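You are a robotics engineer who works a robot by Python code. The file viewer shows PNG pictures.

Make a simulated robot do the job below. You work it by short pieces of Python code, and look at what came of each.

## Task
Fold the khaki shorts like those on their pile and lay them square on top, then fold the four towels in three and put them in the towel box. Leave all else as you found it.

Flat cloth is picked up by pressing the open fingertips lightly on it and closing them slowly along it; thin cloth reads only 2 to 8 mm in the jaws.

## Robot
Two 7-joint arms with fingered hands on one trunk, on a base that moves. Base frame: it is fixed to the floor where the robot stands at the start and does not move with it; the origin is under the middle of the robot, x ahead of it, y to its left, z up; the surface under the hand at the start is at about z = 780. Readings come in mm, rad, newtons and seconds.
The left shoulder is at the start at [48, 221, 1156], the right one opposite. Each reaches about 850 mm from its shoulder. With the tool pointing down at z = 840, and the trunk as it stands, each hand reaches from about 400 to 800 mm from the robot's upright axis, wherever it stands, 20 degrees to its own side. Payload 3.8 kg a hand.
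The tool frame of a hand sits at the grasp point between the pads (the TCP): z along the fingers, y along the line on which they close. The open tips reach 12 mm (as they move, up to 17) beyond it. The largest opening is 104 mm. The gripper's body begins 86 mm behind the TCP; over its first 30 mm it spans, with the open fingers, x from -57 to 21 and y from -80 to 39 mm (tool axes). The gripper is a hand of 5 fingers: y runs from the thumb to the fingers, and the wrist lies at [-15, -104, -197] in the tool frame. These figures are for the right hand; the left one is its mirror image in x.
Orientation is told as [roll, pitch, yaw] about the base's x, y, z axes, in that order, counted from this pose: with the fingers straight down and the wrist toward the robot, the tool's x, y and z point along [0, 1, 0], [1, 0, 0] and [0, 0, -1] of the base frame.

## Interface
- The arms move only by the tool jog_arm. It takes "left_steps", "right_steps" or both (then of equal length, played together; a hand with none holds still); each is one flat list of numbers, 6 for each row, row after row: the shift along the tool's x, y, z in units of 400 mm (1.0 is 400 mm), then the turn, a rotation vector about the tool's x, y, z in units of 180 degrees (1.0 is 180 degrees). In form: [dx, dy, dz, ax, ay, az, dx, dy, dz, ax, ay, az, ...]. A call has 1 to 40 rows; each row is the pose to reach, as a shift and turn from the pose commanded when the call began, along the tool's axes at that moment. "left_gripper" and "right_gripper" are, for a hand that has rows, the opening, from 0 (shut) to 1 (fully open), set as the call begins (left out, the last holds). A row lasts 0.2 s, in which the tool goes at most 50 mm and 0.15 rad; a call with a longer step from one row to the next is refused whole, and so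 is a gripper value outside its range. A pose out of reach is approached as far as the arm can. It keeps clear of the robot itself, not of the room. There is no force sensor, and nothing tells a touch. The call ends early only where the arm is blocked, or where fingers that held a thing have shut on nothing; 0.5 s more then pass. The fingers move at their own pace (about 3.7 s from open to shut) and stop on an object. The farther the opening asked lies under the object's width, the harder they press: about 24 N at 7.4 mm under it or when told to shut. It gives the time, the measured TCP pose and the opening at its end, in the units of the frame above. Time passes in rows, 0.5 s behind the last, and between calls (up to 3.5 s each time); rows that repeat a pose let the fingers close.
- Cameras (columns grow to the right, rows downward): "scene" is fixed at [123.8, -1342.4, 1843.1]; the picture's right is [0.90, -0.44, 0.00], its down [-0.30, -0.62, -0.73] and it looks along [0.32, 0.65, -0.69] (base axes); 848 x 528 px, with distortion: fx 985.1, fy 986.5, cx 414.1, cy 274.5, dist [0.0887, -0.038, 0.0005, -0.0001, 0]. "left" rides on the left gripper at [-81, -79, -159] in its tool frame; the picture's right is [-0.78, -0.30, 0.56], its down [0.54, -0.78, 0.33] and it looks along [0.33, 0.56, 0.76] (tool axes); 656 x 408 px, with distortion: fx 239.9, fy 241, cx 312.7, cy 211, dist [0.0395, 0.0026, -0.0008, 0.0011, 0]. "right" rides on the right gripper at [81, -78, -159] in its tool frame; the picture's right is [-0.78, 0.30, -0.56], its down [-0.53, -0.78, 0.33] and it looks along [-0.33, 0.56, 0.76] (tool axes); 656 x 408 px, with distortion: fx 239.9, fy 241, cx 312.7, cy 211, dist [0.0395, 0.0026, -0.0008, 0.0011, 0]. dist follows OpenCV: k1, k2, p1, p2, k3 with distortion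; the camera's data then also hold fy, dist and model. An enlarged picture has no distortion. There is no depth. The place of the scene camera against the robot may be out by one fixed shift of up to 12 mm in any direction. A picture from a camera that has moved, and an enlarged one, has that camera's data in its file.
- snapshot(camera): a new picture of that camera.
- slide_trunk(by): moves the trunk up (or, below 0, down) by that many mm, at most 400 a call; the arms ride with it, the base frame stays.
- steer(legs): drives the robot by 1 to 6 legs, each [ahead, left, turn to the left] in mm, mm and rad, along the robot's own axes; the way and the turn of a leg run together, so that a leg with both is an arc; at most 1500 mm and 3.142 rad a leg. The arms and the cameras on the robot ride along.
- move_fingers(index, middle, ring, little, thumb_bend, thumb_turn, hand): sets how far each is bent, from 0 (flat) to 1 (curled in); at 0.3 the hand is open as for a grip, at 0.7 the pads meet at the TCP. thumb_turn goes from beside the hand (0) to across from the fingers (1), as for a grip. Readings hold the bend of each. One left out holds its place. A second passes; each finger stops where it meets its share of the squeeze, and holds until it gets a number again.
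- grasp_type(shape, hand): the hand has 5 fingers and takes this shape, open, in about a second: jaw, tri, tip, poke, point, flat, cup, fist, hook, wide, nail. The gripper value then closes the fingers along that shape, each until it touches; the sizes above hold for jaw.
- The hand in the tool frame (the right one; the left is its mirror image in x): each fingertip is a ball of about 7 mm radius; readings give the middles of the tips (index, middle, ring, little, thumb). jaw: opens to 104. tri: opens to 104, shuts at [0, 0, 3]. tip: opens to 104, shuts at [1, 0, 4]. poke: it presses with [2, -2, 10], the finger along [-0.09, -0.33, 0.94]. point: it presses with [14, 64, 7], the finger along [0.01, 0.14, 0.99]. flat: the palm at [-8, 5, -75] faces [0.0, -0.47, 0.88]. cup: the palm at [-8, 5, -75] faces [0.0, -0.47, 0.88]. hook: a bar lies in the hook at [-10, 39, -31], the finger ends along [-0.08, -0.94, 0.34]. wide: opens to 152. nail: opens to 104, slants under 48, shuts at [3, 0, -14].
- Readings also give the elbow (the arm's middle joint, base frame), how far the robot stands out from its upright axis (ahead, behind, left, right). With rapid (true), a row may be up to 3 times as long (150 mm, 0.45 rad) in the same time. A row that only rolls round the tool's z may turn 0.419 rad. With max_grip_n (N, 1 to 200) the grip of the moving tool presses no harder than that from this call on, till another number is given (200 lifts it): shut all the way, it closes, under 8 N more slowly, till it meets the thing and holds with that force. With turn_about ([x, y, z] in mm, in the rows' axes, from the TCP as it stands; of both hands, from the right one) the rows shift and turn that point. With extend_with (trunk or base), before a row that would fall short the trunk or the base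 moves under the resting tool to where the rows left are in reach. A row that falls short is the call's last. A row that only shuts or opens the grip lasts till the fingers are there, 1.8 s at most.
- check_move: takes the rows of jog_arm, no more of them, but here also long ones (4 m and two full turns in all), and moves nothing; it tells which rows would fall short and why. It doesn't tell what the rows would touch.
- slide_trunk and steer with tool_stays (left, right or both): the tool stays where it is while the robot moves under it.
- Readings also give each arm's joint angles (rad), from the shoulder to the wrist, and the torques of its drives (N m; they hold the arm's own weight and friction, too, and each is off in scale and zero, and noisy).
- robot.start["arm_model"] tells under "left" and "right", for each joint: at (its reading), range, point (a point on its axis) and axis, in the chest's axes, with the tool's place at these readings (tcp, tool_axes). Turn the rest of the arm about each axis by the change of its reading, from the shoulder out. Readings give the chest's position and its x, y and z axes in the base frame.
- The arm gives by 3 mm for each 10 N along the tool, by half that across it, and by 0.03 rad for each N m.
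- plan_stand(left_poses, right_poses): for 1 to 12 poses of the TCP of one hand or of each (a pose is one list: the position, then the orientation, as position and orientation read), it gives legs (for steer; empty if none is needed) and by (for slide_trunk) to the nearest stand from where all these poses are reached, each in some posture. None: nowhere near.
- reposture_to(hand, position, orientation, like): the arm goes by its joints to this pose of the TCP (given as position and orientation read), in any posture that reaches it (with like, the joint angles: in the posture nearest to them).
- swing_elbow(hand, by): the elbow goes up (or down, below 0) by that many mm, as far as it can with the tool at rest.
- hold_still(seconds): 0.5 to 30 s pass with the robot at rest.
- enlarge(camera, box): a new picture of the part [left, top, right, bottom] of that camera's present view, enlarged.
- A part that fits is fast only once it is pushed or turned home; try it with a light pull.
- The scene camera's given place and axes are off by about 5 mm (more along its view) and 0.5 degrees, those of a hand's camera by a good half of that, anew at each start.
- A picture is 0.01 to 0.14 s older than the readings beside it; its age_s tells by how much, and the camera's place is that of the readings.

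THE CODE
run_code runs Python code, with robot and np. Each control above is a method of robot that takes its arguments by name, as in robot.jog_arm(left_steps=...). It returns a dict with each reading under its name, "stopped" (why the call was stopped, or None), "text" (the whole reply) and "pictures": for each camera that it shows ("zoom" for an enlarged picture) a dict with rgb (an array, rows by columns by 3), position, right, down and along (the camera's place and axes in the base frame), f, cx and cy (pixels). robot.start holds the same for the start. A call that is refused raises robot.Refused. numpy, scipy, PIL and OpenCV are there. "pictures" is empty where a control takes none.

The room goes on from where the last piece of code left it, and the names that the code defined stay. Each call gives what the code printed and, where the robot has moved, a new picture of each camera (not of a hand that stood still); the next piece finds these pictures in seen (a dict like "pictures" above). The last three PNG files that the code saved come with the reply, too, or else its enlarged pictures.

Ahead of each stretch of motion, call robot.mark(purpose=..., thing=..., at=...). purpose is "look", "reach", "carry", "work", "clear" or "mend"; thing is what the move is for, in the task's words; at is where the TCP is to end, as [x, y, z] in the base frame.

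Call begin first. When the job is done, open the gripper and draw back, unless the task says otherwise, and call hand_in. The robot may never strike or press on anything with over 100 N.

Request:
begin()

```text
The code runs in /workdir/runs/start0.
clock: 0.0
left_position: [492.9, -59.4, 1006.8]
left_orientation: [0.004, 0.003, -0.002]
left_grip_width: 103.7
left_shape: jaw
left_bend: [0.3, 0.3, 0.3, 0.3, 0.3, 0.97]
left_fingertips: [[-6.9, 56.9, 2.9], [10.8, 58.6, 4.1], [28.0, 60.2, 0.0], [42.4, 56.7, -19.8], [-0.3, -58.9, 1.8]]
left_joint angles: [1.59, 0.271, -1.323, 1.789, 0.86, -1.716, 1.367]
left_joint torques: [13.81, -0.14, 8.37, -0.22, -0.7, 0.02, 0.01]
left_elbow: [336.0, 271.0, 1129.8]
right_position: [343.6, -482.4, 920.4]
right_orientation: [0.0, 0.004, 0.007]
right_grip_width: 103.7
right_shape: jaw
right_bend: [0.3, 0.3, 0.3, 0.3, 0.3, 0.97]
right_fingertips: [[6.1, 58.1, 3.2], [-11.5, 59.0, 3.9], [-27.8, 58.6, 0.5], [-43.1, 57.4, -19.0], [-0.4, -59.3, 1.8]]
right_joint angles: [0.429, 2.37, -0.99, 2.185, -0.525, 0.154, 2.492]
right_joint torques: [4.29, 10.9, 4.22, -3.05, 0.2, -0.62, -0.03]
right_elbow: [6.9, -442.0, 1344.1]
trunk travel left (down, up): [-233.0, 223.0]
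robot x, y, heading: [4.1, 1.6, -0.002]
stands out: [570.0, 320.0, 330.0, 550.0]
chest position: [8.4, -0.1, 1160.5]
chest axes: [[0.9913, 0.0001, -0.1318], [0.0, 1.0, 0.0001], [0.1318, -0.0001, 0.9913]]
at 0 s; pictures: scene, right, left
```

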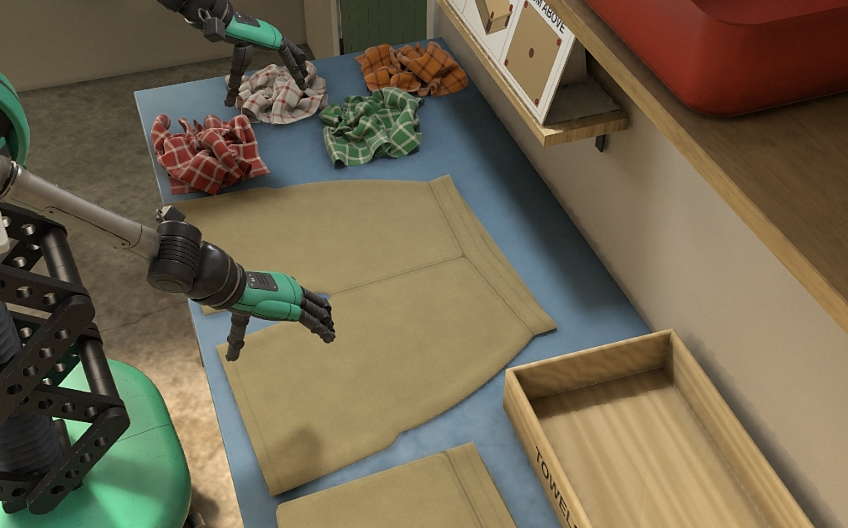

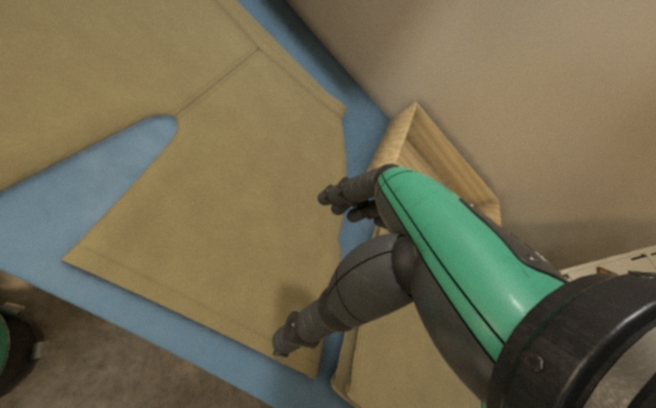

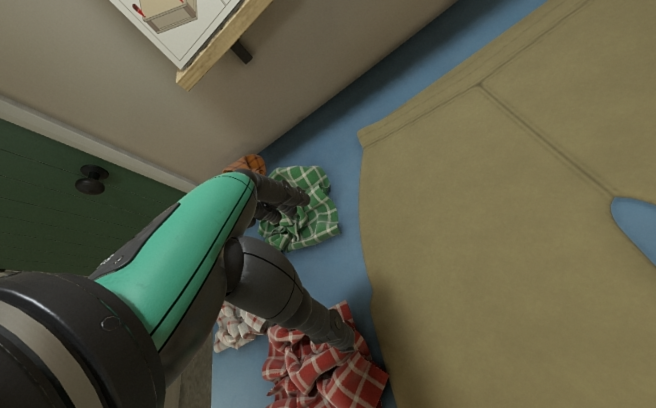

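```python
import numpy as np, cv2
from PIL import Image
print(robot.start.keys())
for k,v in robot.start['pictures'].items():
    print(k,{a:(b if a!='rgb' else b.shape) for a,b in v.items()})
print(robot.start['arm_model'])
r=robot.enlarge(camera='scene',box=[430,0,650,140])
print(r['text'])
r=robot.enlarge(camera='left',box=[80,0,300,130])
r=robot.enlarge(camera='scene',box=[250,400,560,528])
```

```text
dict_keys(['stopped', 'text', 'clock', 'left_position', 'left_orientation', 'left_grip_width', 'left_shape', 'left_bend', 'left_fingertips', 'left_joint angles', 'left_joint torques', 'left_elbow', 'right_position', 'right_orientation', 'right_grip_width', 'right_shape', 'right_bend', 'right_fingertips', 'right_joint angles', 'right_joint torques', 'right_elbow', 'trunk travel left (down, up)', 'robot x, y, heading', 'stands out', 'chest position', 'chest axes', 'pictures', 'arm_model'])
scene {'position': array([  123.8, -1342.4,  1843.1]), 'right': array([ 0.8981, -0.4397,  0.    ]), 'down': array([-0.3021, -0.6169, -0.7267]), 'along': array([ 0.3196,  0.6527, -0.6869]), 'f': 985.1, 'cx': 414.1, 'cy': 274.5, 'fy': 986.5, 'dist': array([ 0.0887, -0.038 ,  0.0005, -0.0001,  0.    ]), 'model': 'radial', 'age_s': 0.028, 'rgb': (528, 848, 3)}
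right {'position': array([ 266.6, -402.1, 1079.7]), 'right': array([ 0.3044, -0.7743,  0.5548]), 'down': array([-0.775 , -0.5399, -0.3283]), 'along': array([ 0.5537, -0.33  , -0.7645]), 'f': 239.9, 'cx': 312.7, 'cy': 211.0, 'fy': 241.0, 'dist': array([ 0.0395,  0.0026, -0.0008,  0.0011,  0.    ]), 'model': 'radial', 'age_s': 0.044, 'rgb': (408, 656, 3)}
left {'position': array([ 414.9, -141.2, 1167.1]), 'right': array([-0.3002, -0.7735, -0.5582]), 'down': array([-0.777 ,  0.5378, -0.3273]), 'along': array([ 0.5534,  0.3354, -0.7624]), 'f': 239.9, 'cx': 312.7, 'cy': 211.0, 'fy': 241.0, 'dist': array([ 0.0395,  0.0026, -0.0008,  0.0011,  0.    ]), 'model': 'radial', 'age_s': 0.022, 'rgb': (408, 656, 3)}
{'left': {'at': [1.58965, 0.27035, -1.32296, 1.78826, 0.8601, -1.71566, 1.36659], 'range': [[-1.15192, 2.96706], [-0.40143, 2.56563], [-2.56563, 2.56563], [0.03491, 2.51327], [-2.86234, 2.86234], [-2.00713, 2.00713], [-3.00197, 3.00197]], 'point': [[39.7, 152.2, 0.2], [39.7, 221.2, 0.2], [124.2, 244.6, 1.8], [328.6, 271.6, 13.0], [362.3, 171.6, 40.3], [371.3, -44.7, 94.0], [409.8, -44.7, 54.7]], 'axis': [[0.0, -1.0, 0.0001], [-0.0191, 0.0001, 0.9998], [-0.9635, -0.2671, -0.0184], [0.084, -0.2365, -0.968], [-0.0404, 0.9698, -0.2404], [-0.6997, -0.1992, -0.6861], [-0.7, -0.0009, 0.7142]], 'slides': [False, False, False, False, False, False, False], 'tcp': [500.3, -59.4, -88.2], 'tool_axes': [[0.002, 1.0, 0.0032], [0.9916, -0.0024, 0.1292], [0.1292, 0.0029, -0.9916]]}, 'right': {'at': [0.4297, 2.37068, -0.98908, 2.18568, -0.52552, 0.15359, 2.49268], 'range': [[-1.15192, 2.96706], [-0.40143, 2.56563], [-2.56563, 2.56563], [0.03491, 2.51327], [-2.86234, 2.86234], [-2.00713, 2.00713], [-3.00197, 3.00197]], 'point': [[39.7, -151.9, 0.3], [39.7, -221.0, 0.3], [13.5, -282.0, 57.4],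 [-25.6, -442.1, 181.8], [61.5, -478.4, 127.2], [235.2, -498.0, -11.3], [273.6, -497.7, -50.7]], 'axis': [[0.0, -1.0, 0.0001], [-0.909, 0.0, -0.4167], [-0.2989, -0.6966, 0.6522], [0.6, 0.3942, 0.6961], [0.7786, -0.0878, -0.6214], [0.4268, 0.8, 0.4218], [0.699, 0.0041, -0.7151]], 'slides': [False, False, False, False, False, False, False], 'tcp': [363.9, -482.3, -193.6], 'tool_axes': [[-0.0067, 1.0, -0.0008], [0.9918, 0.0067, 0.1279], [0.1279, 0.0, -0.9918]]}}
3.79 times; it has an f, cx and cy of its own
at 0 s; pictures: 002_zoom.png, 003_zoom.png, 004_zoom.png
```

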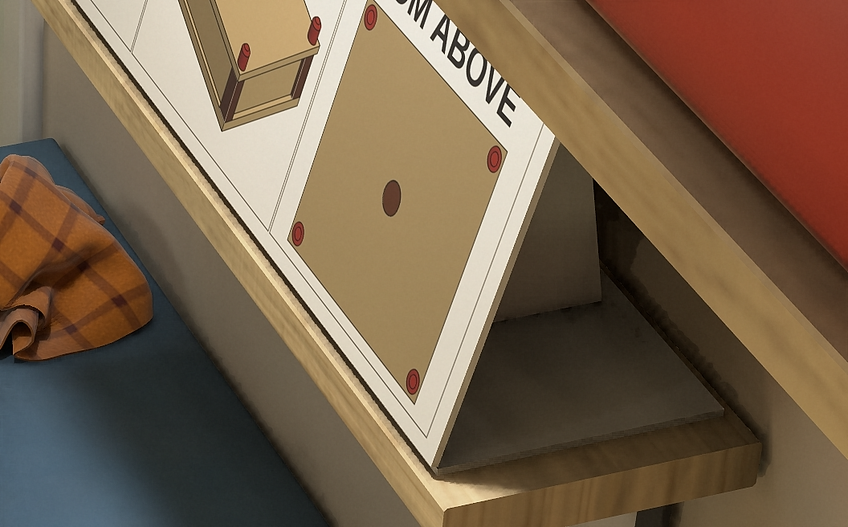

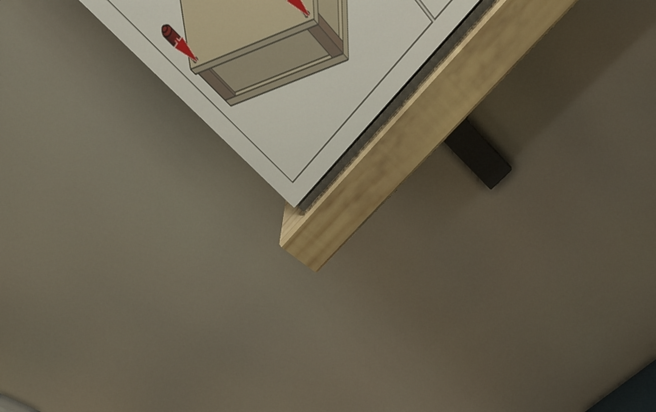

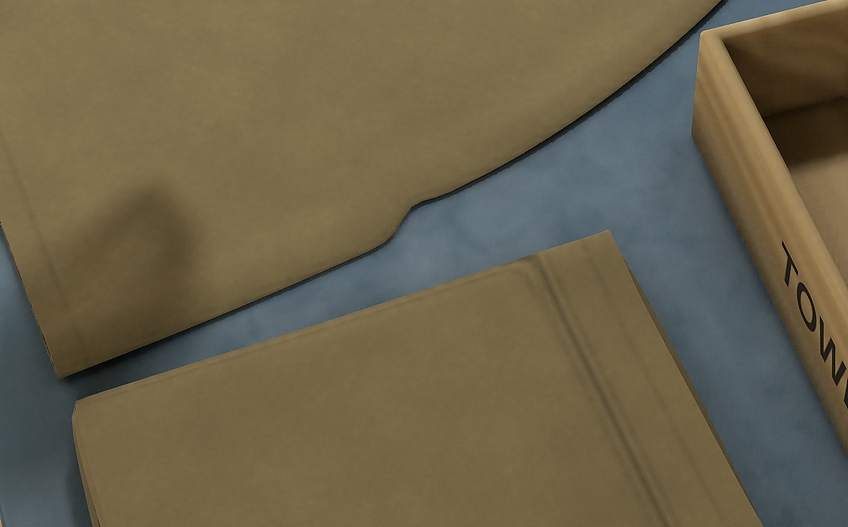

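```python
from scipy.spatial.transform import Rotation as Rot
def K_of(p): return np.array([[p['f'],0,p['cx']],[0,p.get('fy',p['f']),p['cy']],[0,0,1.]])
def D_of(p):
    d=p.get('dist',None)
    return np.zeros(5) if d is None else np.array(d,float)
def Rc(p): return np.array([p['right'],p['down'],p['along']],float)
def proj(p,P):
    P=np.atleast_2d(np.array(P,float)); c=(P-p['position'])@Rc(p).T
    z=np.maximum(c[:,2],1e-3); x=c[:,0]/z; y=c[:,1]/z
    k1,k2,p1,p2,k3=D_of(p); r2=x*x+y*y; s=1+k1*r2+k2*r2**2+k3*r2**3
    xd=x*s+2*p1*x*y+p2*(r2+2*x*x); yd=y*s+p1*(r2+2*y*y)+2*p2*x*y
    K=K_of(p); uv=np.stack([K[0,0]*xd+K[0,2],K[1,1]*yd+K[1,2]],1)
    lim=(p['rgb'].shape[1]/2/p['f']*1.6+abs(p['cx']-p['rgb'].shape[1]/2)/p['f'])**2
    uv[(c[:,2]<1)|(r2>lim*1.2)]=-1e4
    return uv
def ray(p,uv):
    uv=np.atleast_2d(np.array(uv,float))
    n=cv2.undistortPointsIter(uv.reshape(-1,1,2),K_of(p),D_of(p),None,None,(cv2.TERM_CRITERIA_COUNT,50,0)).reshape(-1,2)
    d=np.c_[n,np.ones(len(n))]@Rc(p)
    return d/np.linalg.norm(d,axis=1,keepdims=True)
def onz(p,uv,z=780):
    d=ray(p,uv); t=(z-p['position'][2])/d[:,2]
    return p['position']+d*t[:,None]
def tri(obs):
    A=np.zeros((3,3));b=np.zeros(3)
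    for p,uv in obs:
        d=ray(p,uv)[0];M=np.eye(3)-np.outer(d,d);A+=M;b+=M@p['position']
    X=np.linalg.solve(A,b)
    return X,[float(np.linalg.norm(np.cross(X-p['position'],ray(p,uv)[0]))) for p,uv in obs]
def ortho(p,xr=(200,900),yr=(-1100,600),z=780,s=0.7,grid=100,name=None):
    # up = +x, left = +y
    xs=np.arange(xr[1],xr[0],-1/s); ys=np.arange(yr[1],yr[0],-1/s)
    Y,X=np.meshgrid(ys,xs); P=np.stack([X.ravel(),Y.ravel(),np.full(X.size,z)],1)
    uv=proj(p,P).astype(np.float32).reshape(*X.shape,2)
    im=cv2.remap(np.ascontiguousarray(p['rgb']),uv[...,0],uv[...,1],cv2.INTER_CUBIC)
    if grid:
        ov=im.copy()
        for x in range(int(np.ceil(xr[0]/grid))*grid,int(xr[1]),grid):
            r=int(round((xr[1]-x)*s)); cv2.line(ov,(0,r),(im.shape[1],r),(255,255,255),1)
        for y in range(int(np.ceil(yr[0]/grid))*grid,int(yr[1]),grid):
            c=int(round((yr[1]-y)*s)); cv2.line(ov,(c,0),(c,im.shape[0]),(255,255,255),1)
        im=cv2.addWeighted(im,0.75,ov,0.25,0)
        for x in range(int(np.ceil(xr[0]/grid))*grid,int(xr[1]),grid):
            r=int(round((xr[1]-x)*s)); cv2.putText(im,str(x),(2,r-2),0,0.4,(255,255,0),1,cv2.LINE_AA)
        for y in range(int(np.ceil(yr[0]/grid))*grid,int(yr[1]),grid):
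            c=int(round((yr[1]-y)*s)); cv2.putText(im,str(y),(c+2,12),0,0.4,(255,255,0),1,cv2.LINE_AA)
    if name: Image.fromarray(im).save(name)
    return im
P0=robot.start['pictures']
for k in P0: ortho(P0[k],name=f'o_{k}.png',xr=(150,950),yr=(-1200,600))
```

```text
at 0 s; pictures: o_scene.png, o_right.png, o_left.png
```

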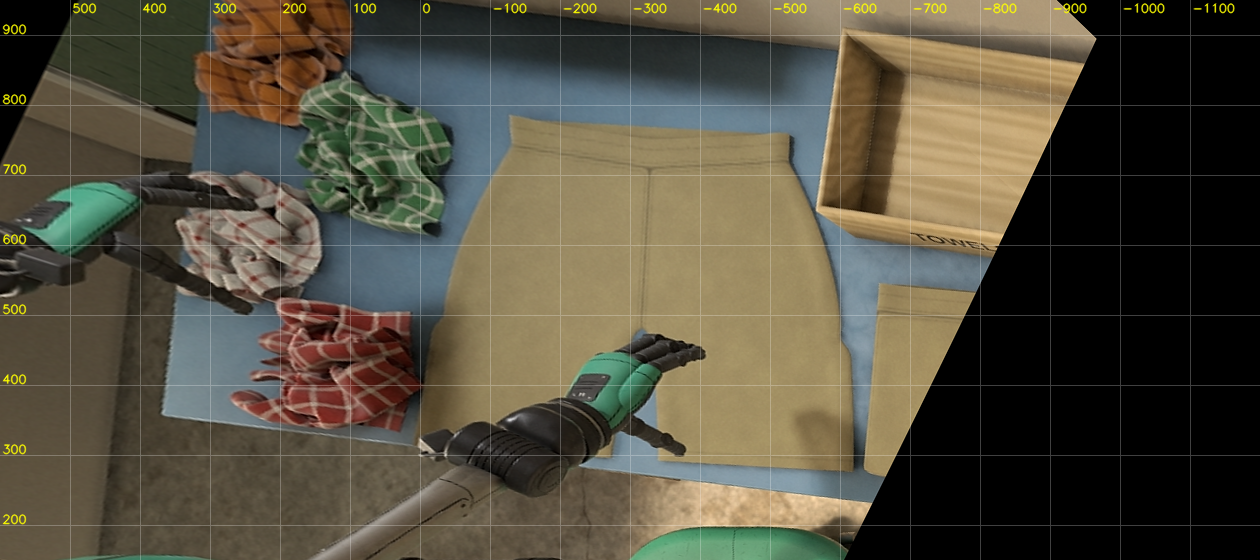

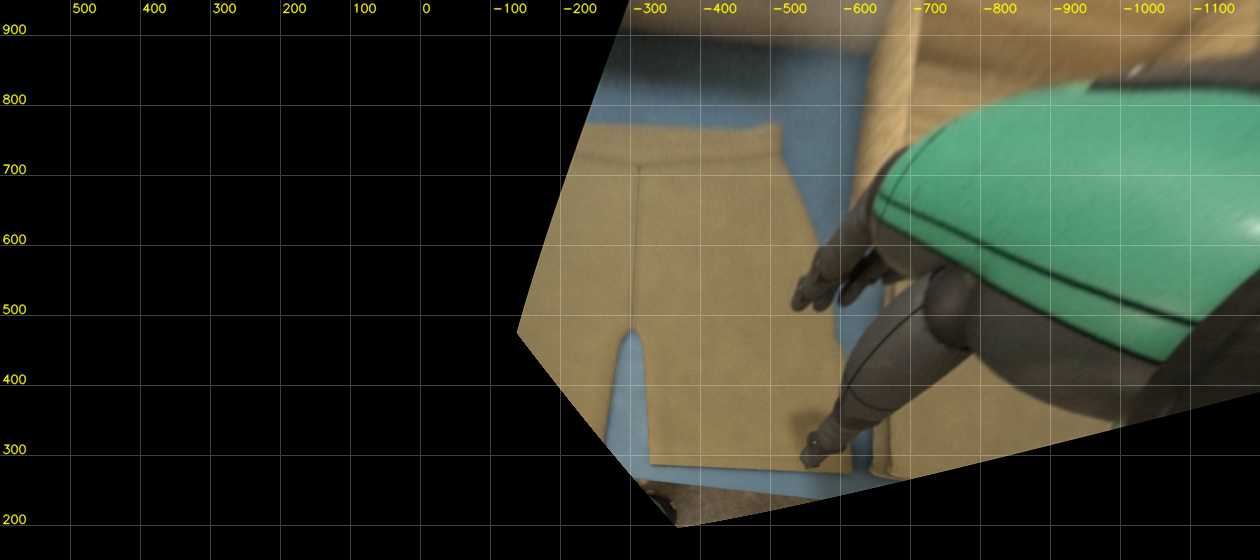

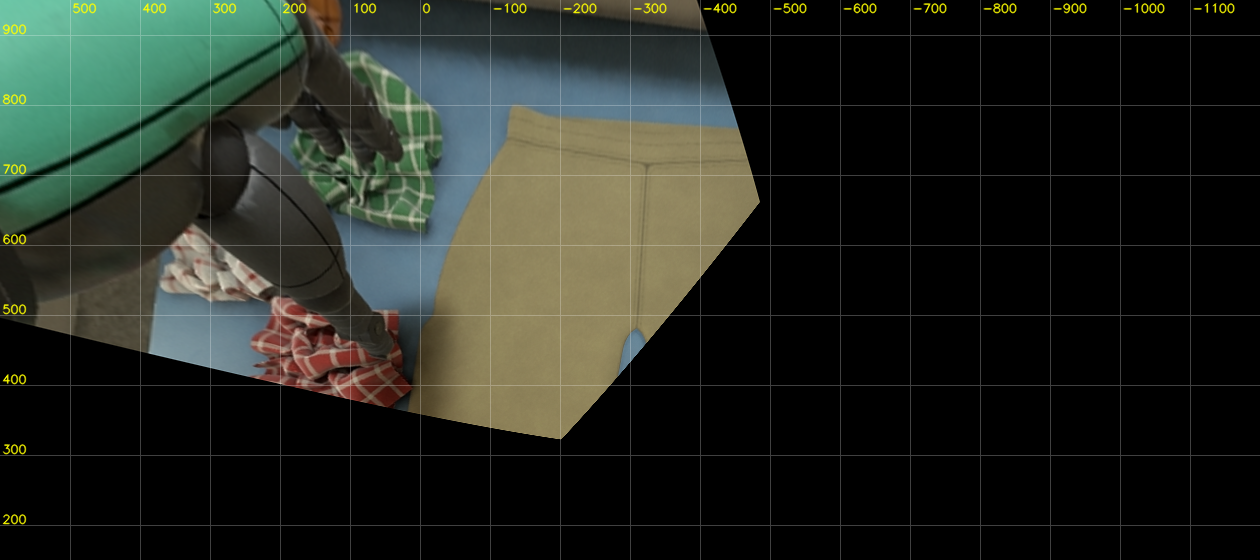

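```python
r=robot.enlarge(camera='scene',box=[0,280,400,528])
r=robot.enlarge(camera='right',box=[280,280,486,408])
r=robot.enlarge(camera='scene',box=[130,20,490,220])
S=P0['scene']
for z in (0,200,300,400):
    print(z,onz(S,[[135,372],[175,425],[189,480],[183,525],[80,362]],z).round())
print(onz(S,[[135,92],[243,527],[438,39],[650,331]]).round())
```

```text
0 [[215. 398.  -0.]
 [257. 196.   0.]
 [242.  34.  -0.]
 [198. -71.   0.]
 [103. 490.   0.]]
200 [[ 205.  209.  200.]
 [ 242.   29.  200.]
 [ 229. -116.  200.]
 [ 190. -209.  200.]
 [ 105.  291.  200.]]
300 [[ 200.  115.  300.]
 [ 235.  -54.  300.]
 [ 223. -190.  300.]
 [ 186. -278.  300.]
 [ 107.  191.  300.]]
400 [[ 195.   20.  400.]
 [ 228. -138.  400.]
 [ 216. -265.  400.]
 [ 182. -347.  400.]
 [ 108.   92.  400.]]
[[ 360.  365.  780.]
 [ 231. -645.  780.]
 [ 978.  288.  780.]
 [ 878. -594.  780.]]
at 0 s; pictures: 005_zoom.png, 006_zoom.png, 007_zoom.png
```

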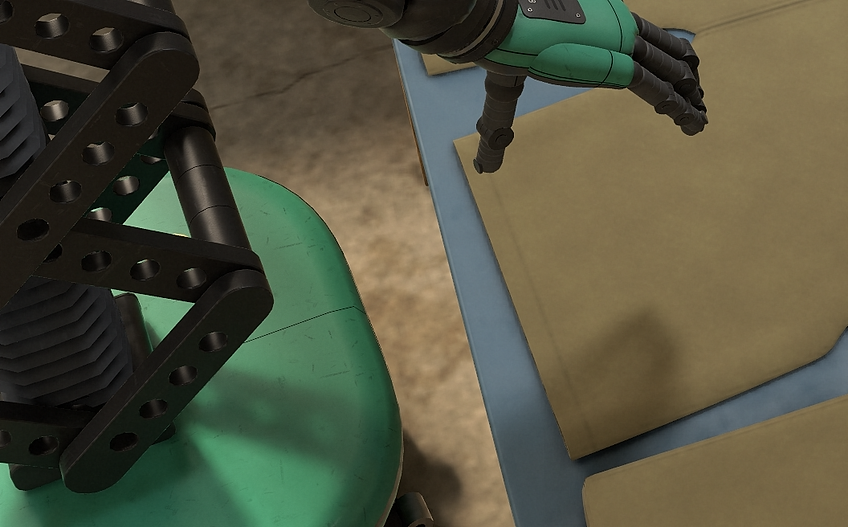

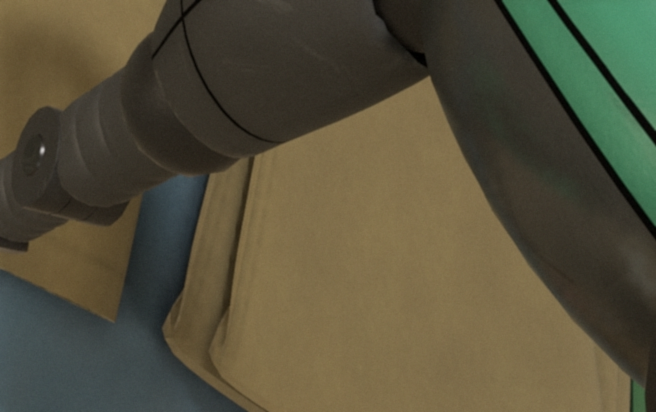

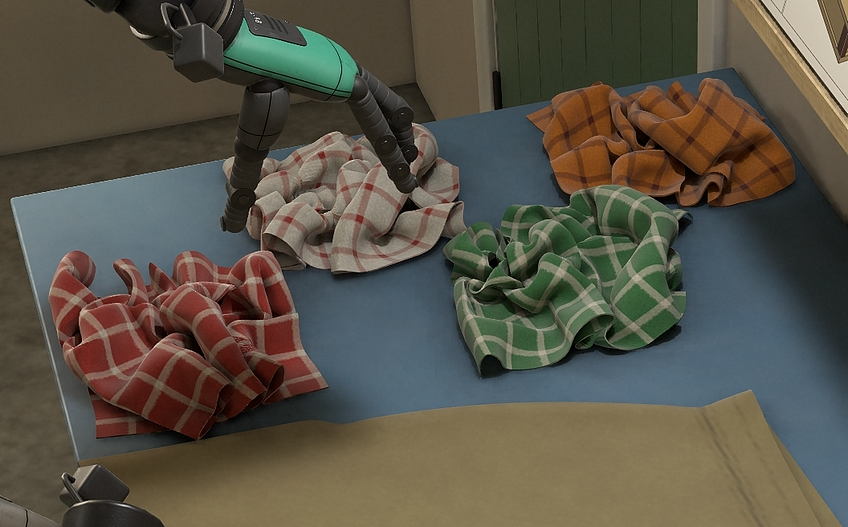

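```python
from scipy.optimize import least_squares
AM=robot.start['arm_model']
R0=np.array([[0,1,0],[1,0,0],[0,0,-1.]]).T
def Rrpy(o): return Rot.from_euler('xyz',o).as_matrix()@R0
def rpyR(R): return Rot.from_matrix(R@R0.T).as_euler('xyz')
def _rot(a,t):
    K=np.array([[0,-a[2],a[1]],[a[2],0,-a[0]],[-a[1],a[0],0]]); return np.eye(3)+np.sin(t)*K+(1-np.cos(t))*K@K
_A={h:dict(at=np.array(AM[h]['at']),pt=np.array(AM[h]['point']),ax=np.array([np.array(a)/np.linalg.norm(a) for a in AM[h]['axis']]),tcp=np.array(AM[h]['tcp']),R=Rot.from_matrix(np.array(AM[h]['tool_axes']).T).as_matrix(),rg=np.array(AM[h]['range'])) for h in AM}
def fk(h,q,full=False):
    m=_A[h];R=np.eye(3);t=np.zeros(3);pts=[];axs=[]
    for i in range(7):
        pts.append(R@m['pt'][i]+t);axs.append(R@m['ax'][i])
        Ri=_rot(m['ax'][i],q[i]-m['at'][i]); t=t+R@(m['pt'][i]-Ri@m['pt'][i]); R=R@Ri
    p=R@m['tcp']+t; Rt=R@m['R']
    return (p,Rt,np.array(pts),np.array(axs)) if full else (p,Rt)
def chest_of(r): return np.array(r['chest position']),np.array(r['chest axes']).T
def ik(h,p,R,ch,q0,it=60,marg=0.05):
    c,C=ch; pc=C.T@(np.array(p)-c); Rr=C.T@R; q=np.array(q0,float); rg=_A[h]['rg']
    for _ in range(it):
        pp,RR,pts,axs=fk(h,q,True)
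        e=np.r_[(pc-pp)/300,Rot.from_matrix(Rr@RR.T).as_rotvec()]
        if np.linalg.norm(e)<1e-3: break
        J=np.r_[np.cross(axs,pp-pts).T/300,axs.T]
        free=np.ones(7,bool)
        for _2 in range(3):
            Jf=J*free; dq=Jf.T@np.linalg.solve(Jf@Jf.T+1e-3*np.eye(6),e)
            bad=((q+dq<rg[:,0]+marg)&(dq<0)&(q<rg[:,0]+marg+1e-6))|((q+dq>rg[:,1]-marg)&(dq>0)&(q>rg[:,1]-marg-1e-6))
            if not bad.any(): break
            free&=~bad
        n=np.abs(dq).max()
        if n>0.3: dq*=0.3/n
        q=np.clip(q+dq,rg[:,0]+marg,rg[:,1]-marg)
    pp,RR,pts,axs=fk(h,q,True)
    return q,np.linalg.norm(pc-pp),np.linalg.norm(Rot.from_matrix(Rr@RR.T).as_rotvec()),pts@C.T+c
st=robot.start
ch0=chest_of(st)
for h in ('left','right'):
    p,R,pts,axs=fk(h,st[h+'_joint angles'],True); print(h,(ch0[1]@p+ch0[0]).round(1),(pts@ch0[1].T+ch0[0]).round())
    print('upper',np.linalg.norm(pts[3]-pts[1]),'fore',np.linalg.norm(pts[5]-pts[3]),'wrist in tool',(R.T@(pts[5]-p)).round(), 'j7 axis',(R.T@axs[6]).round(2))
ortho(P0['scene'],name='a.png',xr=(230,830),yr=(-800,80),s=1.4,grid=50,z=783)
ortho(P0['left'],name='b.png',xr=(230,830),yr=(-800,80),s=1.4,grid=50,z=783)
ortho(P0['right'],name='c.png',xr=(230,830),yr=(-800,80),s=1.4,grid=50,z=783)
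```

```text
left [ 492.8  -59.2 1007.3] [[  48.  152. 1155.]
 [  48.  221. 1155.]
 [ 132.  245. 1146.]
 [ 336.  272. 1130.]
 [ 373.  172. 1153.]
 [ 389.  -45. 1205.]
 [ 422.  -45. 1161.]]
upper 293.5425182922603 fore 329.287077675076 wrist in tool [  15. -104. -197.] j7 axis [-0.  -0.6 -0.8]
right [ 343.2 -482.5  920. ] [[  48. -152. 1156.]
 [  48. -221. 1156.]
 [  29. -282. 1216.]
 [   7. -442. 1344.]
 [  86. -479. 1278.]
 [ 240. -498. 1118.]
 [ 273. -498. 1074.]]
upper 293.41361812285163 fore 329.2856854350801 wrist in tool [ -15. -104. -197.] j7 axis [0.  0.6 0.8]
at 0 s; pictures: a.png, b.png, c.png
```

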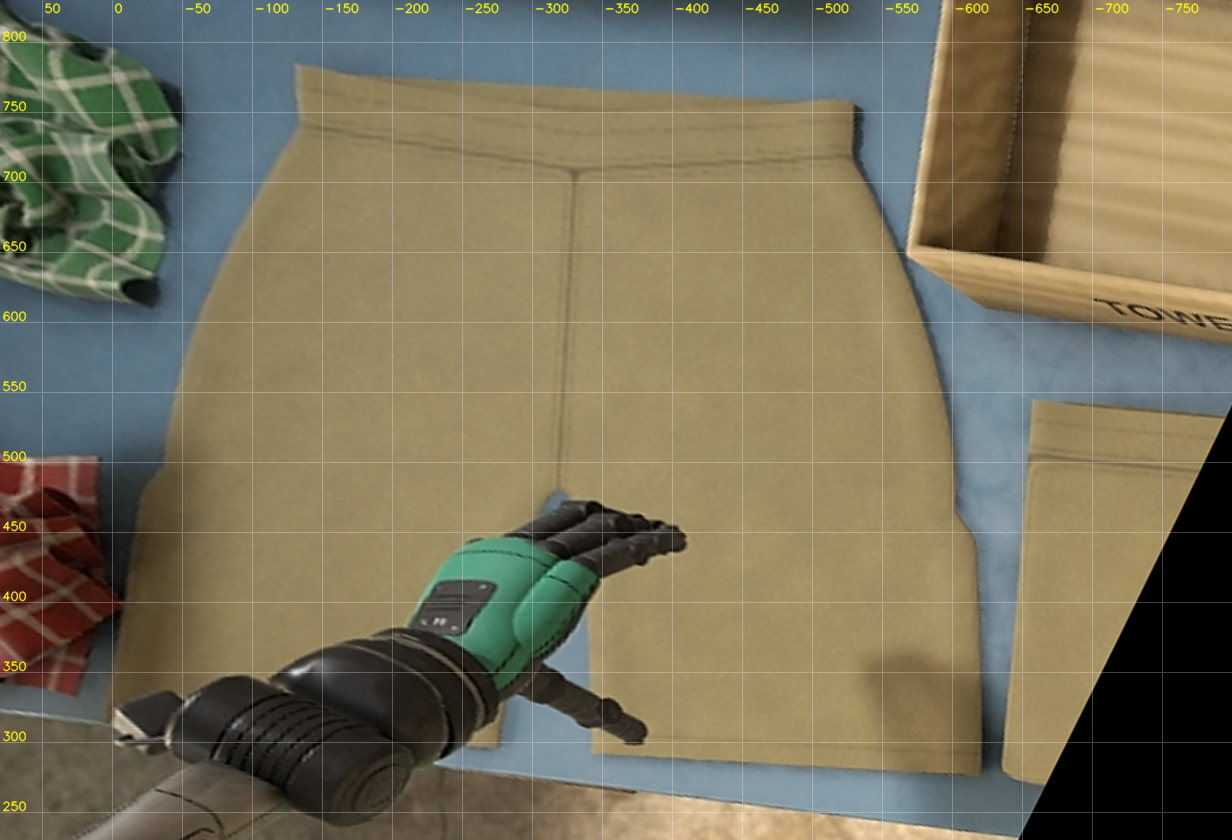

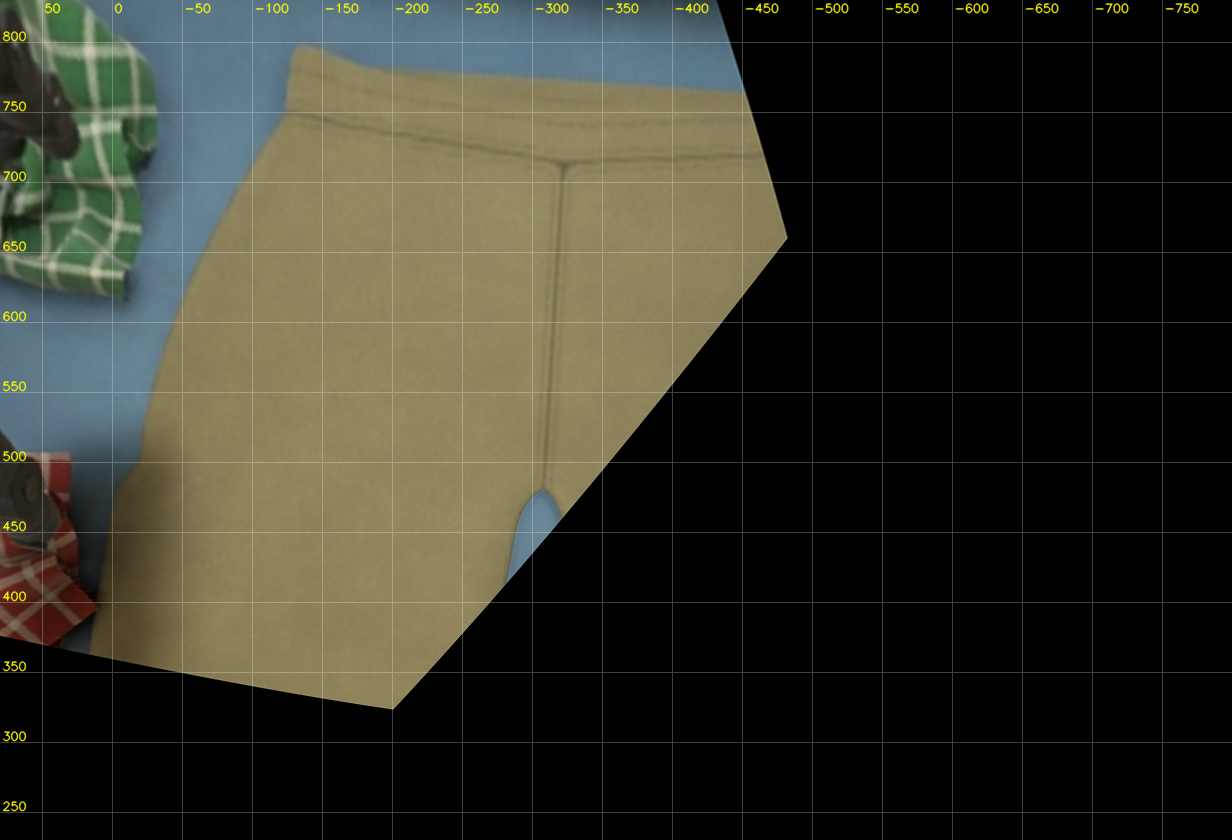

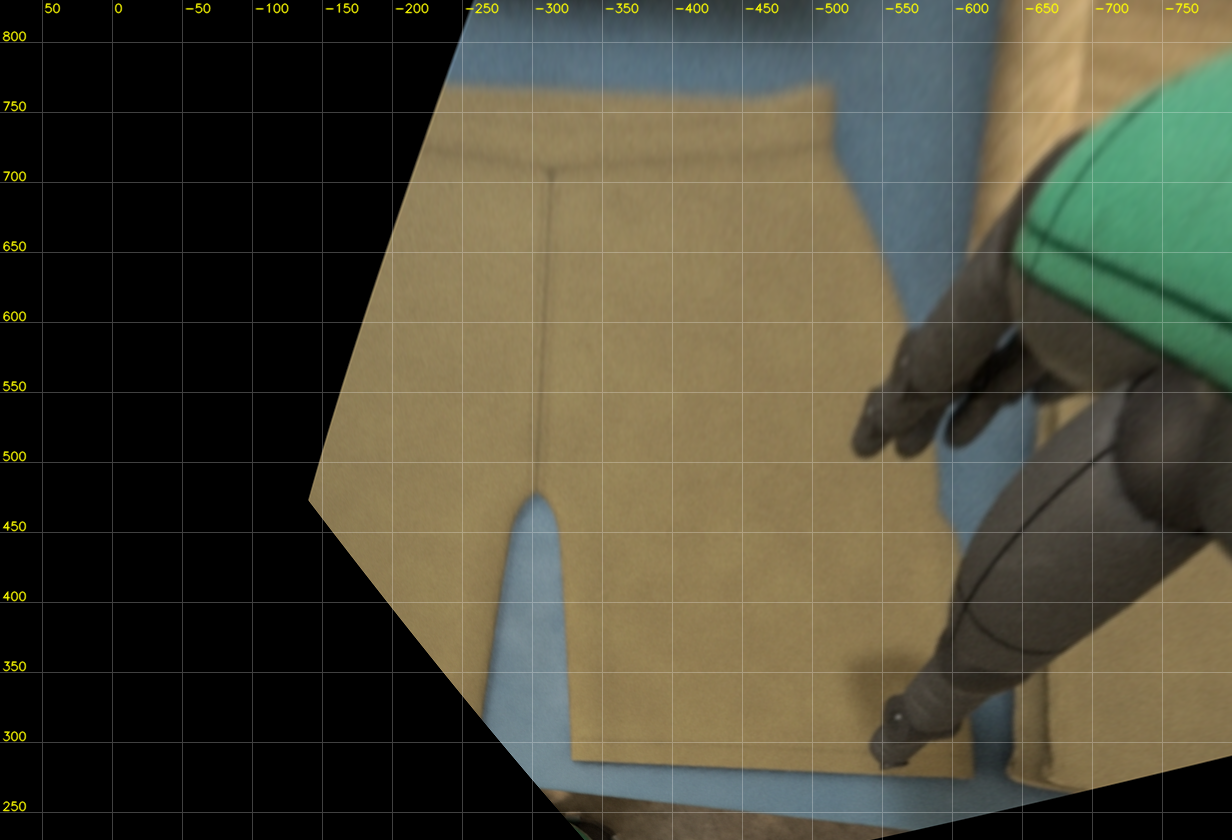

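```python
def o2w(px,py,xr=(230,830),yr=(-800,80),s=1.4,z=783): return np.array([xr[1]-py/s,yr[1]-px/s,z])
L,Rr_=P0['left'],P0['right']
for nm,a,b,c in [('crotch',(559,488),(543,488),(536,492)),('waistT',(574,174),(563,165),(552,174))]:
    obs=[(p,proj(p,o2w(*u))[0]) for p,u in ((S,a),(L,b),(Rr_,c))]
    print(nm,tri(obs[1:]),tri(obs))
for nm,a,b,p2 in [('WL',(296,65),(294,45),L),('WR',(853,101),(833,84),Rr_),('hemR',(980,775),(973,778),Rr_),('hemRin',(593,753),(572,761),Rr_),('pile',(1003,765),(1062,780),Rr_)]:
    print(nm,tri([(S,proj(S,o2w(*a))[0]),(p2,proj(p2,o2w(*b))[0])]))
for lp,rp in [([[330,0,790,0,0,0]],[[750,-150,790,0,0,0]]),([[300,-590,790,0,0,0]],[[740,-500,790,0,0,0]]),([[750,-150,790,0,0,0]],[[330,0,790,0,0,0]]),([[740,-500,790,0,0,0]],[[300,-590,790,0,0,0]]),
   ([[750,-150,790,0,0,0],[740,-500,790,0,0,0]],[[330,0,790,0,0,0],[300,-590,790,0,0,0]]),([[850,221,790,0,0,0]],[[850,-221,790,0,0,0]]),([[800,221,790,0,0,0]],[[800,-221,790,0,0,0]])]:
    r=robot.plan_stand(left_poses=lp,right_poses=rp); print(r['text'])
print(r.keys())
```

```text
crotch (array([ 478.90818222, -304.87404326,  785.99149224]), [2.461552359721209, 2.46155235972133]) (array([ 483.04230104, -307.28268672,  776.48960894]), [4.392334606986614, 3.210568320672895, 6.354410748486081])
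waistT (array([ 704.50674653, -316.84756488,  787.70138986]), [3.802105863006216, 3.8021058630062505]) (array([ 711.08788035, -319.57658799,  779.0855614 ]), [4.956066971190919, 4.63197735226158, 6.3258957231050195])
WL (array([ 786.47670767, -131.42992195,  787.52377477]), [5.0367066430827565, 5.036706643082467])
WR (array([ 767.21000281, -518.46650054,  777.92984522]), [6.668801670112627, 6.668801670112464])
hemR (array([ 275.66659254, -617.60977439,  779.58416555]), [1.3040001650716841, 1.3040001650716284])
hemRin (array([ 291.61157339, -323.99578045,  762.64435929]), [3.856345239467174, 3.8563452394673323])
pile (array([ 275.91419776, -654.18669212,  809.80226693]), [3.6482436808588448, 3.6482436808588155])
legs: [[0.0, 0.0, 0.262]]
by: -100.0
legs: [[75.0, -375.0, 0.0]]
by: 0.0
legs: [[0.0, 0.0, -1.047]]
by: 0.0
legs: [[150.0, -150.0, 0.0], [0.0, 0.0, -1.047]]
by: -100.0
legs: [[75.0, -225.0, 0.0], [0.0, 0.0, -1.571]]
by: 0.0
legs: [[150.0, 0.0, 0.0]]
by: -100.0
legs: [[75.0, 0.0, 0.0]]
by: -200.0
dict_keys(['stopped', 'text', 'legs', 'by', 'pictures'])
at 0 s; pictures: scene
```

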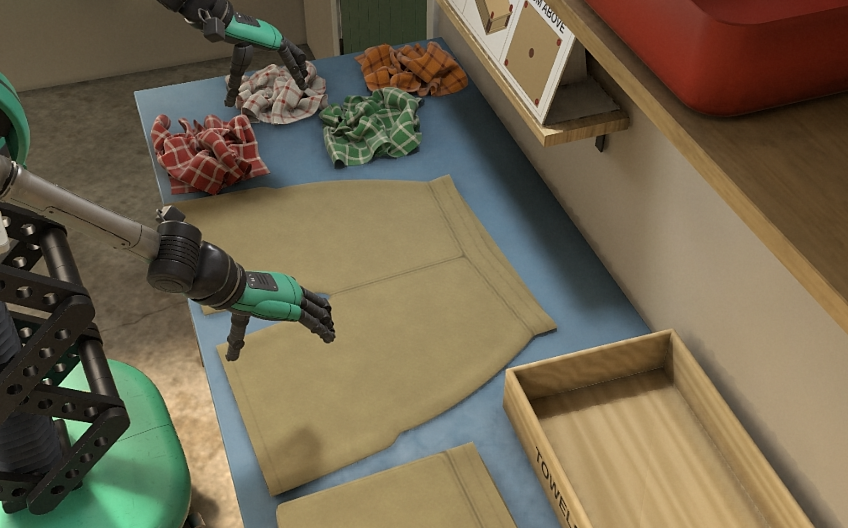

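```python
a=np.array([978,288.]);b=np.array([878,-594.]);u=(a-b)/np.linalg.norm(a-b);n=np.array([u[1],-u[0]])
print('table yaw',np.degrees(np.arctan2(n[1],n[0])))
def onwall(p,uv,off=0):
    d=ray(p,uv)[0];t=((a-p['position'][:2])@n-off)/(d[:2]@n);return p['position']+t*d
X=onwall(S,[628,118]);print('low shelf back right',X.round())
print('front right',onz(S,[[544,136],[440,0]],X[2]).round(),'left cam',onz(L,[[176,80],[268,0]],X[2]).round())
for z in (1300,1400,1500,1600):
    Q=onz(S,[[545,0],[848,325],[848,292]],z);print(z,Q.round(),((a-Q[:,:2])@n).round())
for y in (-150,-100,0):
    d=ray(S,[[128,415],[62,228]]); t=(y-S['position'][1])/d[:,1]; print('links',(S['position']+d*t[:,None]).round())
r=robot.enlarge(camera='right',box=[500,200,656,300])
```

```text
table yaw -6.468497581602585
low shelf back right [ 895. -442. 1056.]
front right [[ 769. -426. 1056.]
 [ 815.  -28. 1056.]] left cam [[ 867.   51. 1056.]
 [ 781. -135. 1056.]]
1300 [[  706.  -488.  1300.]
 [  645. -1019.  1300.]
 [  670.  -992.  1300.]] [183. 184. 161.]
1400 [[  599.  -645.  1400.]
 [  549. -1078.  1400.]
 [  570. -1057.  1400.]] [271. 272. 254.]
1500 [[  492.  -802.  1500.]
 [  453. -1138.  1500.]
 [  469. -1121.  1500.]] [360. 361. 347.]
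1600 [[  385.  -960.  1600.]
 [  357. -1198.  1600.]
 [  368. -1186.  1600.]] [449. 450. 440.]
links [[ 156. -150.  483.]
 [ 147. -150.  913.]]
links [[ 157. -100.  426.]
 [ 148. -100.  874.]]
links [[160.   0. 312.]
 [150.   0. 796.]]
at 0 s; pictures: 016_zoom.png
```

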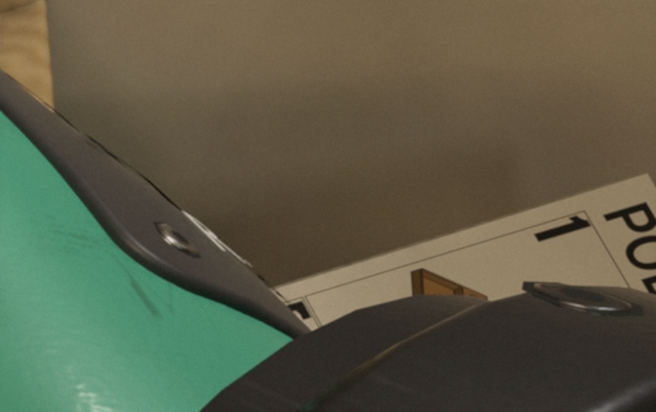

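```python
from scipy.interpolate import PchipInterpolator
from scipy.spatial.transform import RotationSpline, Slerp
D=np.radians
ST={'r':robot.start}
CMD={}
def meas(h,r=None):
    r=r or ST['r']; return np.array(r[h+'_position'],float),Rrpy(r[h+'_orientation'])
def sync(hs=('left','right')):
    for h in hs: CMD[h]=meas(h)
sync()
def RR(yaw=0,pitch=0,roll=0):
    # degrees; tilt first in the hand's own heading frame, then yaw. pitch<0: fingers point ahead; roll>0: fingers point left
    return Rot.from_euler('xyz',D([roll,pitch,yaw])).as_matrix()@R0
def torows(h,poses,base=None):
    p0,Rb=base or CMD[h]; out=[]
    for p,R in poses:
        out+=list(Rb.T@(np.array(p,float)-p0)/400)+list(Rot.from_matrix(Rb.T@R).as_rotvec()/np.pi)
    return [float(x) for x in out]
def base_of(r=None):
    return np.array((r or ST['r'])['robot x, y, heading'],float)
def Rz(t): return _rot(np.array([0,0,1.]),t)
def emul(pose,stance,dz=0):
    # pose as seen from 'stance', put into the present stance
    b=base_of(); Q=Rz(b[2]-stance[2]); p,R=pose
    return (Q@(np.array(p,float)-[stance[0],stance[1],dz])+[b[0],b[1],0],Q@R)
def chk(l=None,r=None,stance=None,dz=0):
    kw={}
    for h,ps in (('left',l),('right',r)):
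        if ps is not None:
            if stance is not None: ps=[emul(q,stance,dz) for q in ps]
            kw[h+'_steps']=torows(h,ps)
    return robot.check_move(**kw)
r=chk(r=[([340,-700,1080],RR(0,0,-25))]);print({k:v for k,v in r.items() if k!='pictures'})
r=chk(l=[([300,-100,900],RR(-45)),([260,-137,790],RR(-45))],r=[([600,-200,900],RR(0)),([700,-123,790],RR(0))]);print({k:v for k,v in r.items() if k!='pictures'})
r=chk(l=[([300,100,900],RR(0)),([260,0,790],RR(0))]);print({k:v for k,v in r.items() if k!='pictures'})
```

```text
{'stopped': None, 'text': 'every row is in reach\nright fingertips at the last pose, as now bent (base frame): [[398.0, -696.0, 1075.0], [399.0, -712.0, 1081.0], [399.0, -725.0, 1092.0], [397.0, -731.0, 1116.0], [281.0, -701.0, 1078.0]]', 'every row is in reach': '', 'right fingertips at the last pose, as now bent (base frame)': [[398.0, -696.0, 1075.0], [399.0, -712.0, 1081.0], [399.0, -725.0, 1092.0], [397.0, -731.0, 1116.0], [281.0, -701.0, 1078.0]]}
{'stopped': None, 'text': 'right hand would fall short: row 2 (row 2: joint 1, 2 at its end (1 is at the shoulder); short by 105.0 mm and 0.0 rad; another posture of the arm reaches the last pose; with extend_with the robot looks for a place from which the rows are in reach)\nleft fingertips at the last pose, as now bent (base frame): [[297.0, -182.0, 787.0], [309.0, -171.0, 786.0], [322.0, -160.0, 790.0], [331.0, -147.0, 809.0], [218.0, -95.0, 788.0]]\nright fingertips at the last pose, as now bent (base frame): [[758.0, -117.0, 787.0], [759.0, -134.0, 786.0], [759.0, -151.0, 790.0], [757.0, -166.0, 809.0], [641.0, -123.0, 788.0]]', 'right hand would fall short': 'row 2 (row 2: joint 1, 2 at its end (1 is at the shoulder); short by 105.0 mm and 0.0 rad; another posture of the arm reaches the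 last pose; with extend_with the robot looks for a place from which the rows are in reach)', 'left fingertips at the last pose, as now bent (base frame)': [[297.0, -182.0, 787.0], [309.0, -171.0, 786.0], [322.0, -160.0, 790.0], [331.0, -147.0, 809.0], [218.0, -95.0, 788.0]], 'right fingertips at the last pose, as now bent (base frame)': [[758.0, -117.0, 787.0], [759.0, -134.0, 786.0], [759.0, -151.0, 790.0], [757.0, -166.0, 809.0], [641.0, -123.0, 788.0]]}
{'stopped': None, 'text': 'left hand would fall short: row 1, 2 (row 1: joint 4 at its end (1 is at the shoulder); short by 73.0 mm and 0.0 rad; another posture of the arm reaches the last pose; with extend_with the robot looks for a place from which the rows are in reach)\nleft fingertips at the last pose, as now bent (base frame): [[318.0, -6.0, 787.0], [319.0, 11.0, 786.0], [320.0, 28.0, 790.0], [317.0, 43.0, 809.0], [201.0, 0.0, 788.0]]', 'left hand would fall short': 'row 1, 2 (row 1: joint 4 at its end (1 is at the shoulder); short by 73.0 mm and 0.0 rad; another posture of the arm reaches the last pose; with extend_with the robot looks for a place from which the rows are in reach)', 'left fingertips at the last pose, as now bent (base frame)': [[318.0, -6.0, 787.0], [319.0, 11.0, 786.0], [320.0, 28.0, 790.0], [317.0, 43.0, 809.0], [201.0, 0.0, 788.0]]}
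at 0 s; pictures: scene
```

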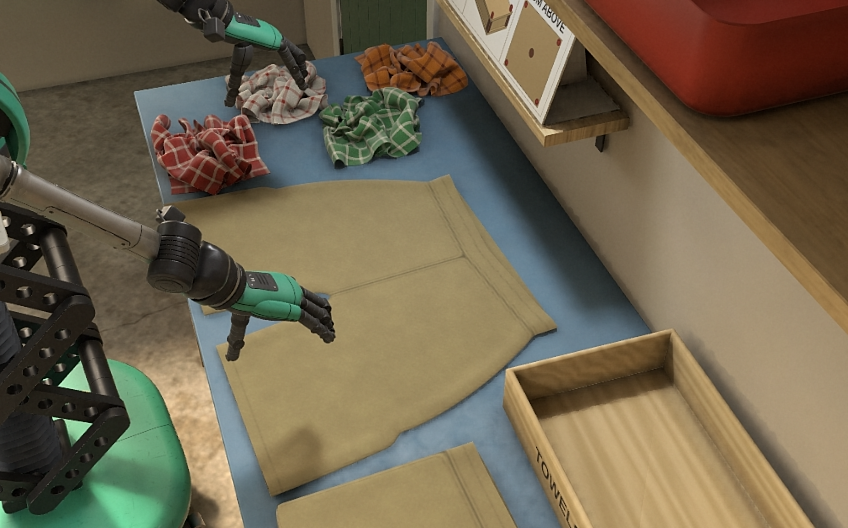

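```python
rng=np.random.default_rng(0)
def margin(h,q): rg=_A[h]['rg']; return np.minimum(q-rg[:,0],rg[:,1]-q)
def allik(h,p,R,ch=None,n=40):
    ch=ch or chest_of(ST['r']); out=[]
    for _ in range(n):
        rg=_A[h]['rg'];q0=rng.uniform(rg[:,0],rg[:,1]);q0[0]=rng.uniform(-.5,2);q0[1]=rng.uniform(0,1.4)
        q,ep,er,pts=ik(h,p,R,ch,q0)
        if ep<1 and er<0.01: out.append((q,pts[3]))
    return out
for h,p in (('right',[550,-150,790]),('left',[550,150,790])):
    o=allik(h,p,RR(0),n=40);o.sort(key=lambda t:t[1][2])
    for q,e in o: print(h,q.round(2),e.round(),margin(h,q).min().round(2))
```

```text
right [ 0.36  0.06 -0.2   1.79 -0.03 -1.37  0.21] [ 142. -233.  878.] 0.46
right [ 0.37  0.08 -0.22  1.79 -0.01 -1.37  0.23] [ 143. -238.  879.] 0.48
right [ 0.33 -0.19 -0.03  1.79 -0.18 -1.34 -0.01] [ 134. -166.  880.] 0.22
right [ 0.34 -0.34  0.08  1.79 -0.28 -1.31 -0.15] [ 133. -126.  891.] 0.06
right [ 0.34 -0.35  0.09  1.79 -0.29 -1.31 -0.16] [ 133. -123.  892.] 0.05
right [ 0.64  0.6  -0.73  1.79 -2.8   1.28 -2.38] [ 190. -369.  946.] 0.07
right [ 0.66  0.61 -0.76  1.79  0.36 -1.27  0.78] [ 192. -373.  950.] 0.73
right [ 0.72  0.66 -0.84  1.79  0.39 -1.25  0.84] [ 199. -382.  962.] 0.73
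right [ 0.8   0.71 -0.95  1.79  0.44 -1.22  0.91] [ 208. -394.  981.] 0.72
right [ 0.85  0.74 -1.02  1.79  0.46 -1.2   0.95] [ 213. -398.  991.] 0.73
right [ 1.15  0.82 -1.38  1.79  0.57 -1.1   1.14] [ 238. -414. 1044.] 0.73
right [ 1.19  0.82 -1.44  1.79  0.58 -1.09  1.17] [ 241. -415. 1051.] 0.73
right [ 1.25  0.83 -1.5   1.79  0.6  -1.07  1.2 ] [ 246. -416. 1061.] 0.73
right [ 1.39  0.83 -1.68  1.79  0.64 -1.02  1.29] [ 256. -416. 1086.] 0.73
right [ 1.64  0.78 -1.98  1.79  0.7  -0.92  1.44] [ 273. -407. 1129.] 0.58
right [ 1.75  0.74 -2.12  1.79 -2.42  0.86 -1.63] [ 281. -399. 1151.] 0.44
right [ 1.8   0.71 -2.19  1.79 -2.4   0.84 -1.58] [ 285. -393. 1162.] 0.37
right [ 1.86  0.67 -2.27  1.79 -2.39  0.8  -1.53] [ 290. -386. 1176.] 0.29
left [ 0.34 -0.14 -0.06  1.79 -0.16 -1.35  0.03] [135. 179. 878.] 0.26
left [ 0.37  0.1  -0.23  1.79 -0.   -1.37  0.25] [145. 244. 879.] 0.5
left [ 0.33 -0.3   0.05  1.79 -0.25 -1.32 -0.12] [133. 136. 888.] 0.1
left [ 0.41  0.24 -0.34  1.79  0.09 -1.36  0.39] [154. 281. 888.] 0.64
left [ 0.34 -0.33  0.07  1.79 -0.27 -1.32 -0.14] [133. 129. 890.] 0.07
left [ 0.34 -0.34  0.08  1.79 -0.28 -1.31 -0.16] [133. 125. 892.] 0.06
left [ 0.61  0.57 -0.69  1.79  0.32 -1.29  0.73] [186. 362. 939.] 0.71
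left [ 0.62  0.58 -0.7   1.79 -2.81  1.29 -2.41] [188. 364. 941.] 0.05
left [ 0.64  0.59 -0.72  1.79 -2.8   1.28 -2.39] [190. 368. 945.] 0.06
left [ 0.64  0.6  -0.74  1.79 -2.79  1.28 -2.38] [191. 369. 946.] 0.07
left [ 0.69  0.64 -0.8   1.79  0.38 -1.26  0.81] [196. 378. 956.] 0.73
left [ 0.76  0.69 -0.9   1.79  0.42 -1.24  0.88] [205. 389. 973.] 0.73
left [ 0.9   0.75 -1.07  1.79 -2.66  1.19 -2.16] [218. 402. 999.] 0.2
left [ 0.94  0.77 -1.12  1.79  0.5  -1.18  1.01] [ 221.  405. 1006.] 0.73
left [ 0.94  0.77 -1.13  1.79 -2.64  1.17 -2.13] [ 222.  406. 1007.] 0.22
left [ 1.48  0.82 -1.79  1.79  0.66 -0.98  1.34] [ 262.  414. 1101.] 0.73
left [ 1.55  0.8  -1.87  1.79 -2.46  0.96 -1.76] [ 267.  412. 1113.] 0.4
left [ 1.95  0.6  -2.4   1.79 -2.38  0.74 -1.43] [ 297.  371. 1197.] 0.17
left [ 2.03  0.52 -2.52  1.79  0.77 -0.67  1.81] [ 303.  352. 1218.] 0.05
left [ 2.03  0.52 -2.52  1.79 -2.37  0.67 -1.33] [ 303.  351. 1218.] 0.05
at 0 s; pictures: none, as the robot has not moved
```

```python
CAMT={}
for h in ('left','right'):
    p,R=meas(h,robot.start);c=P0[h];CAMT[h]=(R.T@(c['position']-p),Rc(c)@R)
def vcam(h,p,R):
    c=dict(P0[h]);c['position']=np.array(p)+R@CAMT[h][0];M=CAMT[h][1]@R.T;c['right'],c['down'],c['along']=M;return c
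def drawpoly(im,c,P,col):
    P=np.array(P,float);Q=np.concatenate([np.linspace(P[i],P[(i+1)%len(P)],12) for i in range(len(P))]);uv=proj(c,Q)
    for a_,b_ in zip(uv[:-1],uv[1:]):
        if a_[0]>-5e3 and b_[0]>-5e3: cv2.line(im,tuple(a_.astype(int)),tuple(b_.astype(int)),col,1)
pile=[[276,-645,810],[533,-670,810],[505,-975,810],[245,-955,810]];box=[[612,-620,853],[852,-655,853],[800,-1080,853],[560,-1045,853]]
ims=[]
QN=np.array([1.0,0.8,-1.2,1.8,0.5,-1.15,1.05])
for p,R in [([340,-760,1080],RR(0,0,-25)),([300,-800,1050],RR(10,0,-25)),([280,-820,1020],RR(0,-10,-25)),([330,-800,1080],RR(-15,0,-25))]:
    im=P0['right']['rgb'].copy();c=vcam('right',p,R);drawpoly(im,c,pile,(255,0,0));drawpoly(im,c,box,(0,0,255));ims.append(im)
    q,ep,er,pts=ik('right',p,R,ch0,QN);print(c['position'].round(),q.round(2),ep,pts[3].round())
    q0=np.array(st['right_joint angles']);print([ (ch0[1]@fk('right',q0+(q-q0)*t)[0]+ch0[0]).round().tolist() for t in (.25,.5,.75)])
Image.fromarray(np.vstack([np.hstack(ims[:2]),np.hstack(ims[2:])])).save('a.png')
```

```text
[ 263. -620. 1190.] [ 1.12  2.01 -0.97  1.38  1.82 -0.91 -0.7 ] 0.005698390348562362 [ -28. -496. 1225.]
[[424.0, -607.0, 1018.0], [404.0, -732.0, 1086.0], [350.0, -785.0, 1088.0]]
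[ 200. -675. 1160.] [ 1.25  1.98 -1.15  1.16  2.09 -0.97 -1.2 ] 0.013258266328375755 [ -28. -500. 1206.]
[[412.0, -644.0, 1023.0], [357.0, -788.0, 1077.0], [289.0, -831.0, 1057.0]]
[ 185. -680. 1115.] [-0.01  2.29 -1.29  1.24  1.07  0.75  0.91] 0.1108235414481636 [  80. -459. 1324.]
[[310.0, -567.0, 905.0], [287.0, -647.0, 914.0], [278.0, -732.0, 950.0]]
[ 292. -644. 1190.] [ 1.02  1.95 -0.89  1.27  1.63 -0.93 -0.43] 0.0019944117676433505 [  -8. -501. 1225.]
[[432.0, -612.0, 1020.0], [415.0, -745.0, 1096.0], [355.0, -812.0, 1102.0]]
at 0 s; pictures: a.png
```

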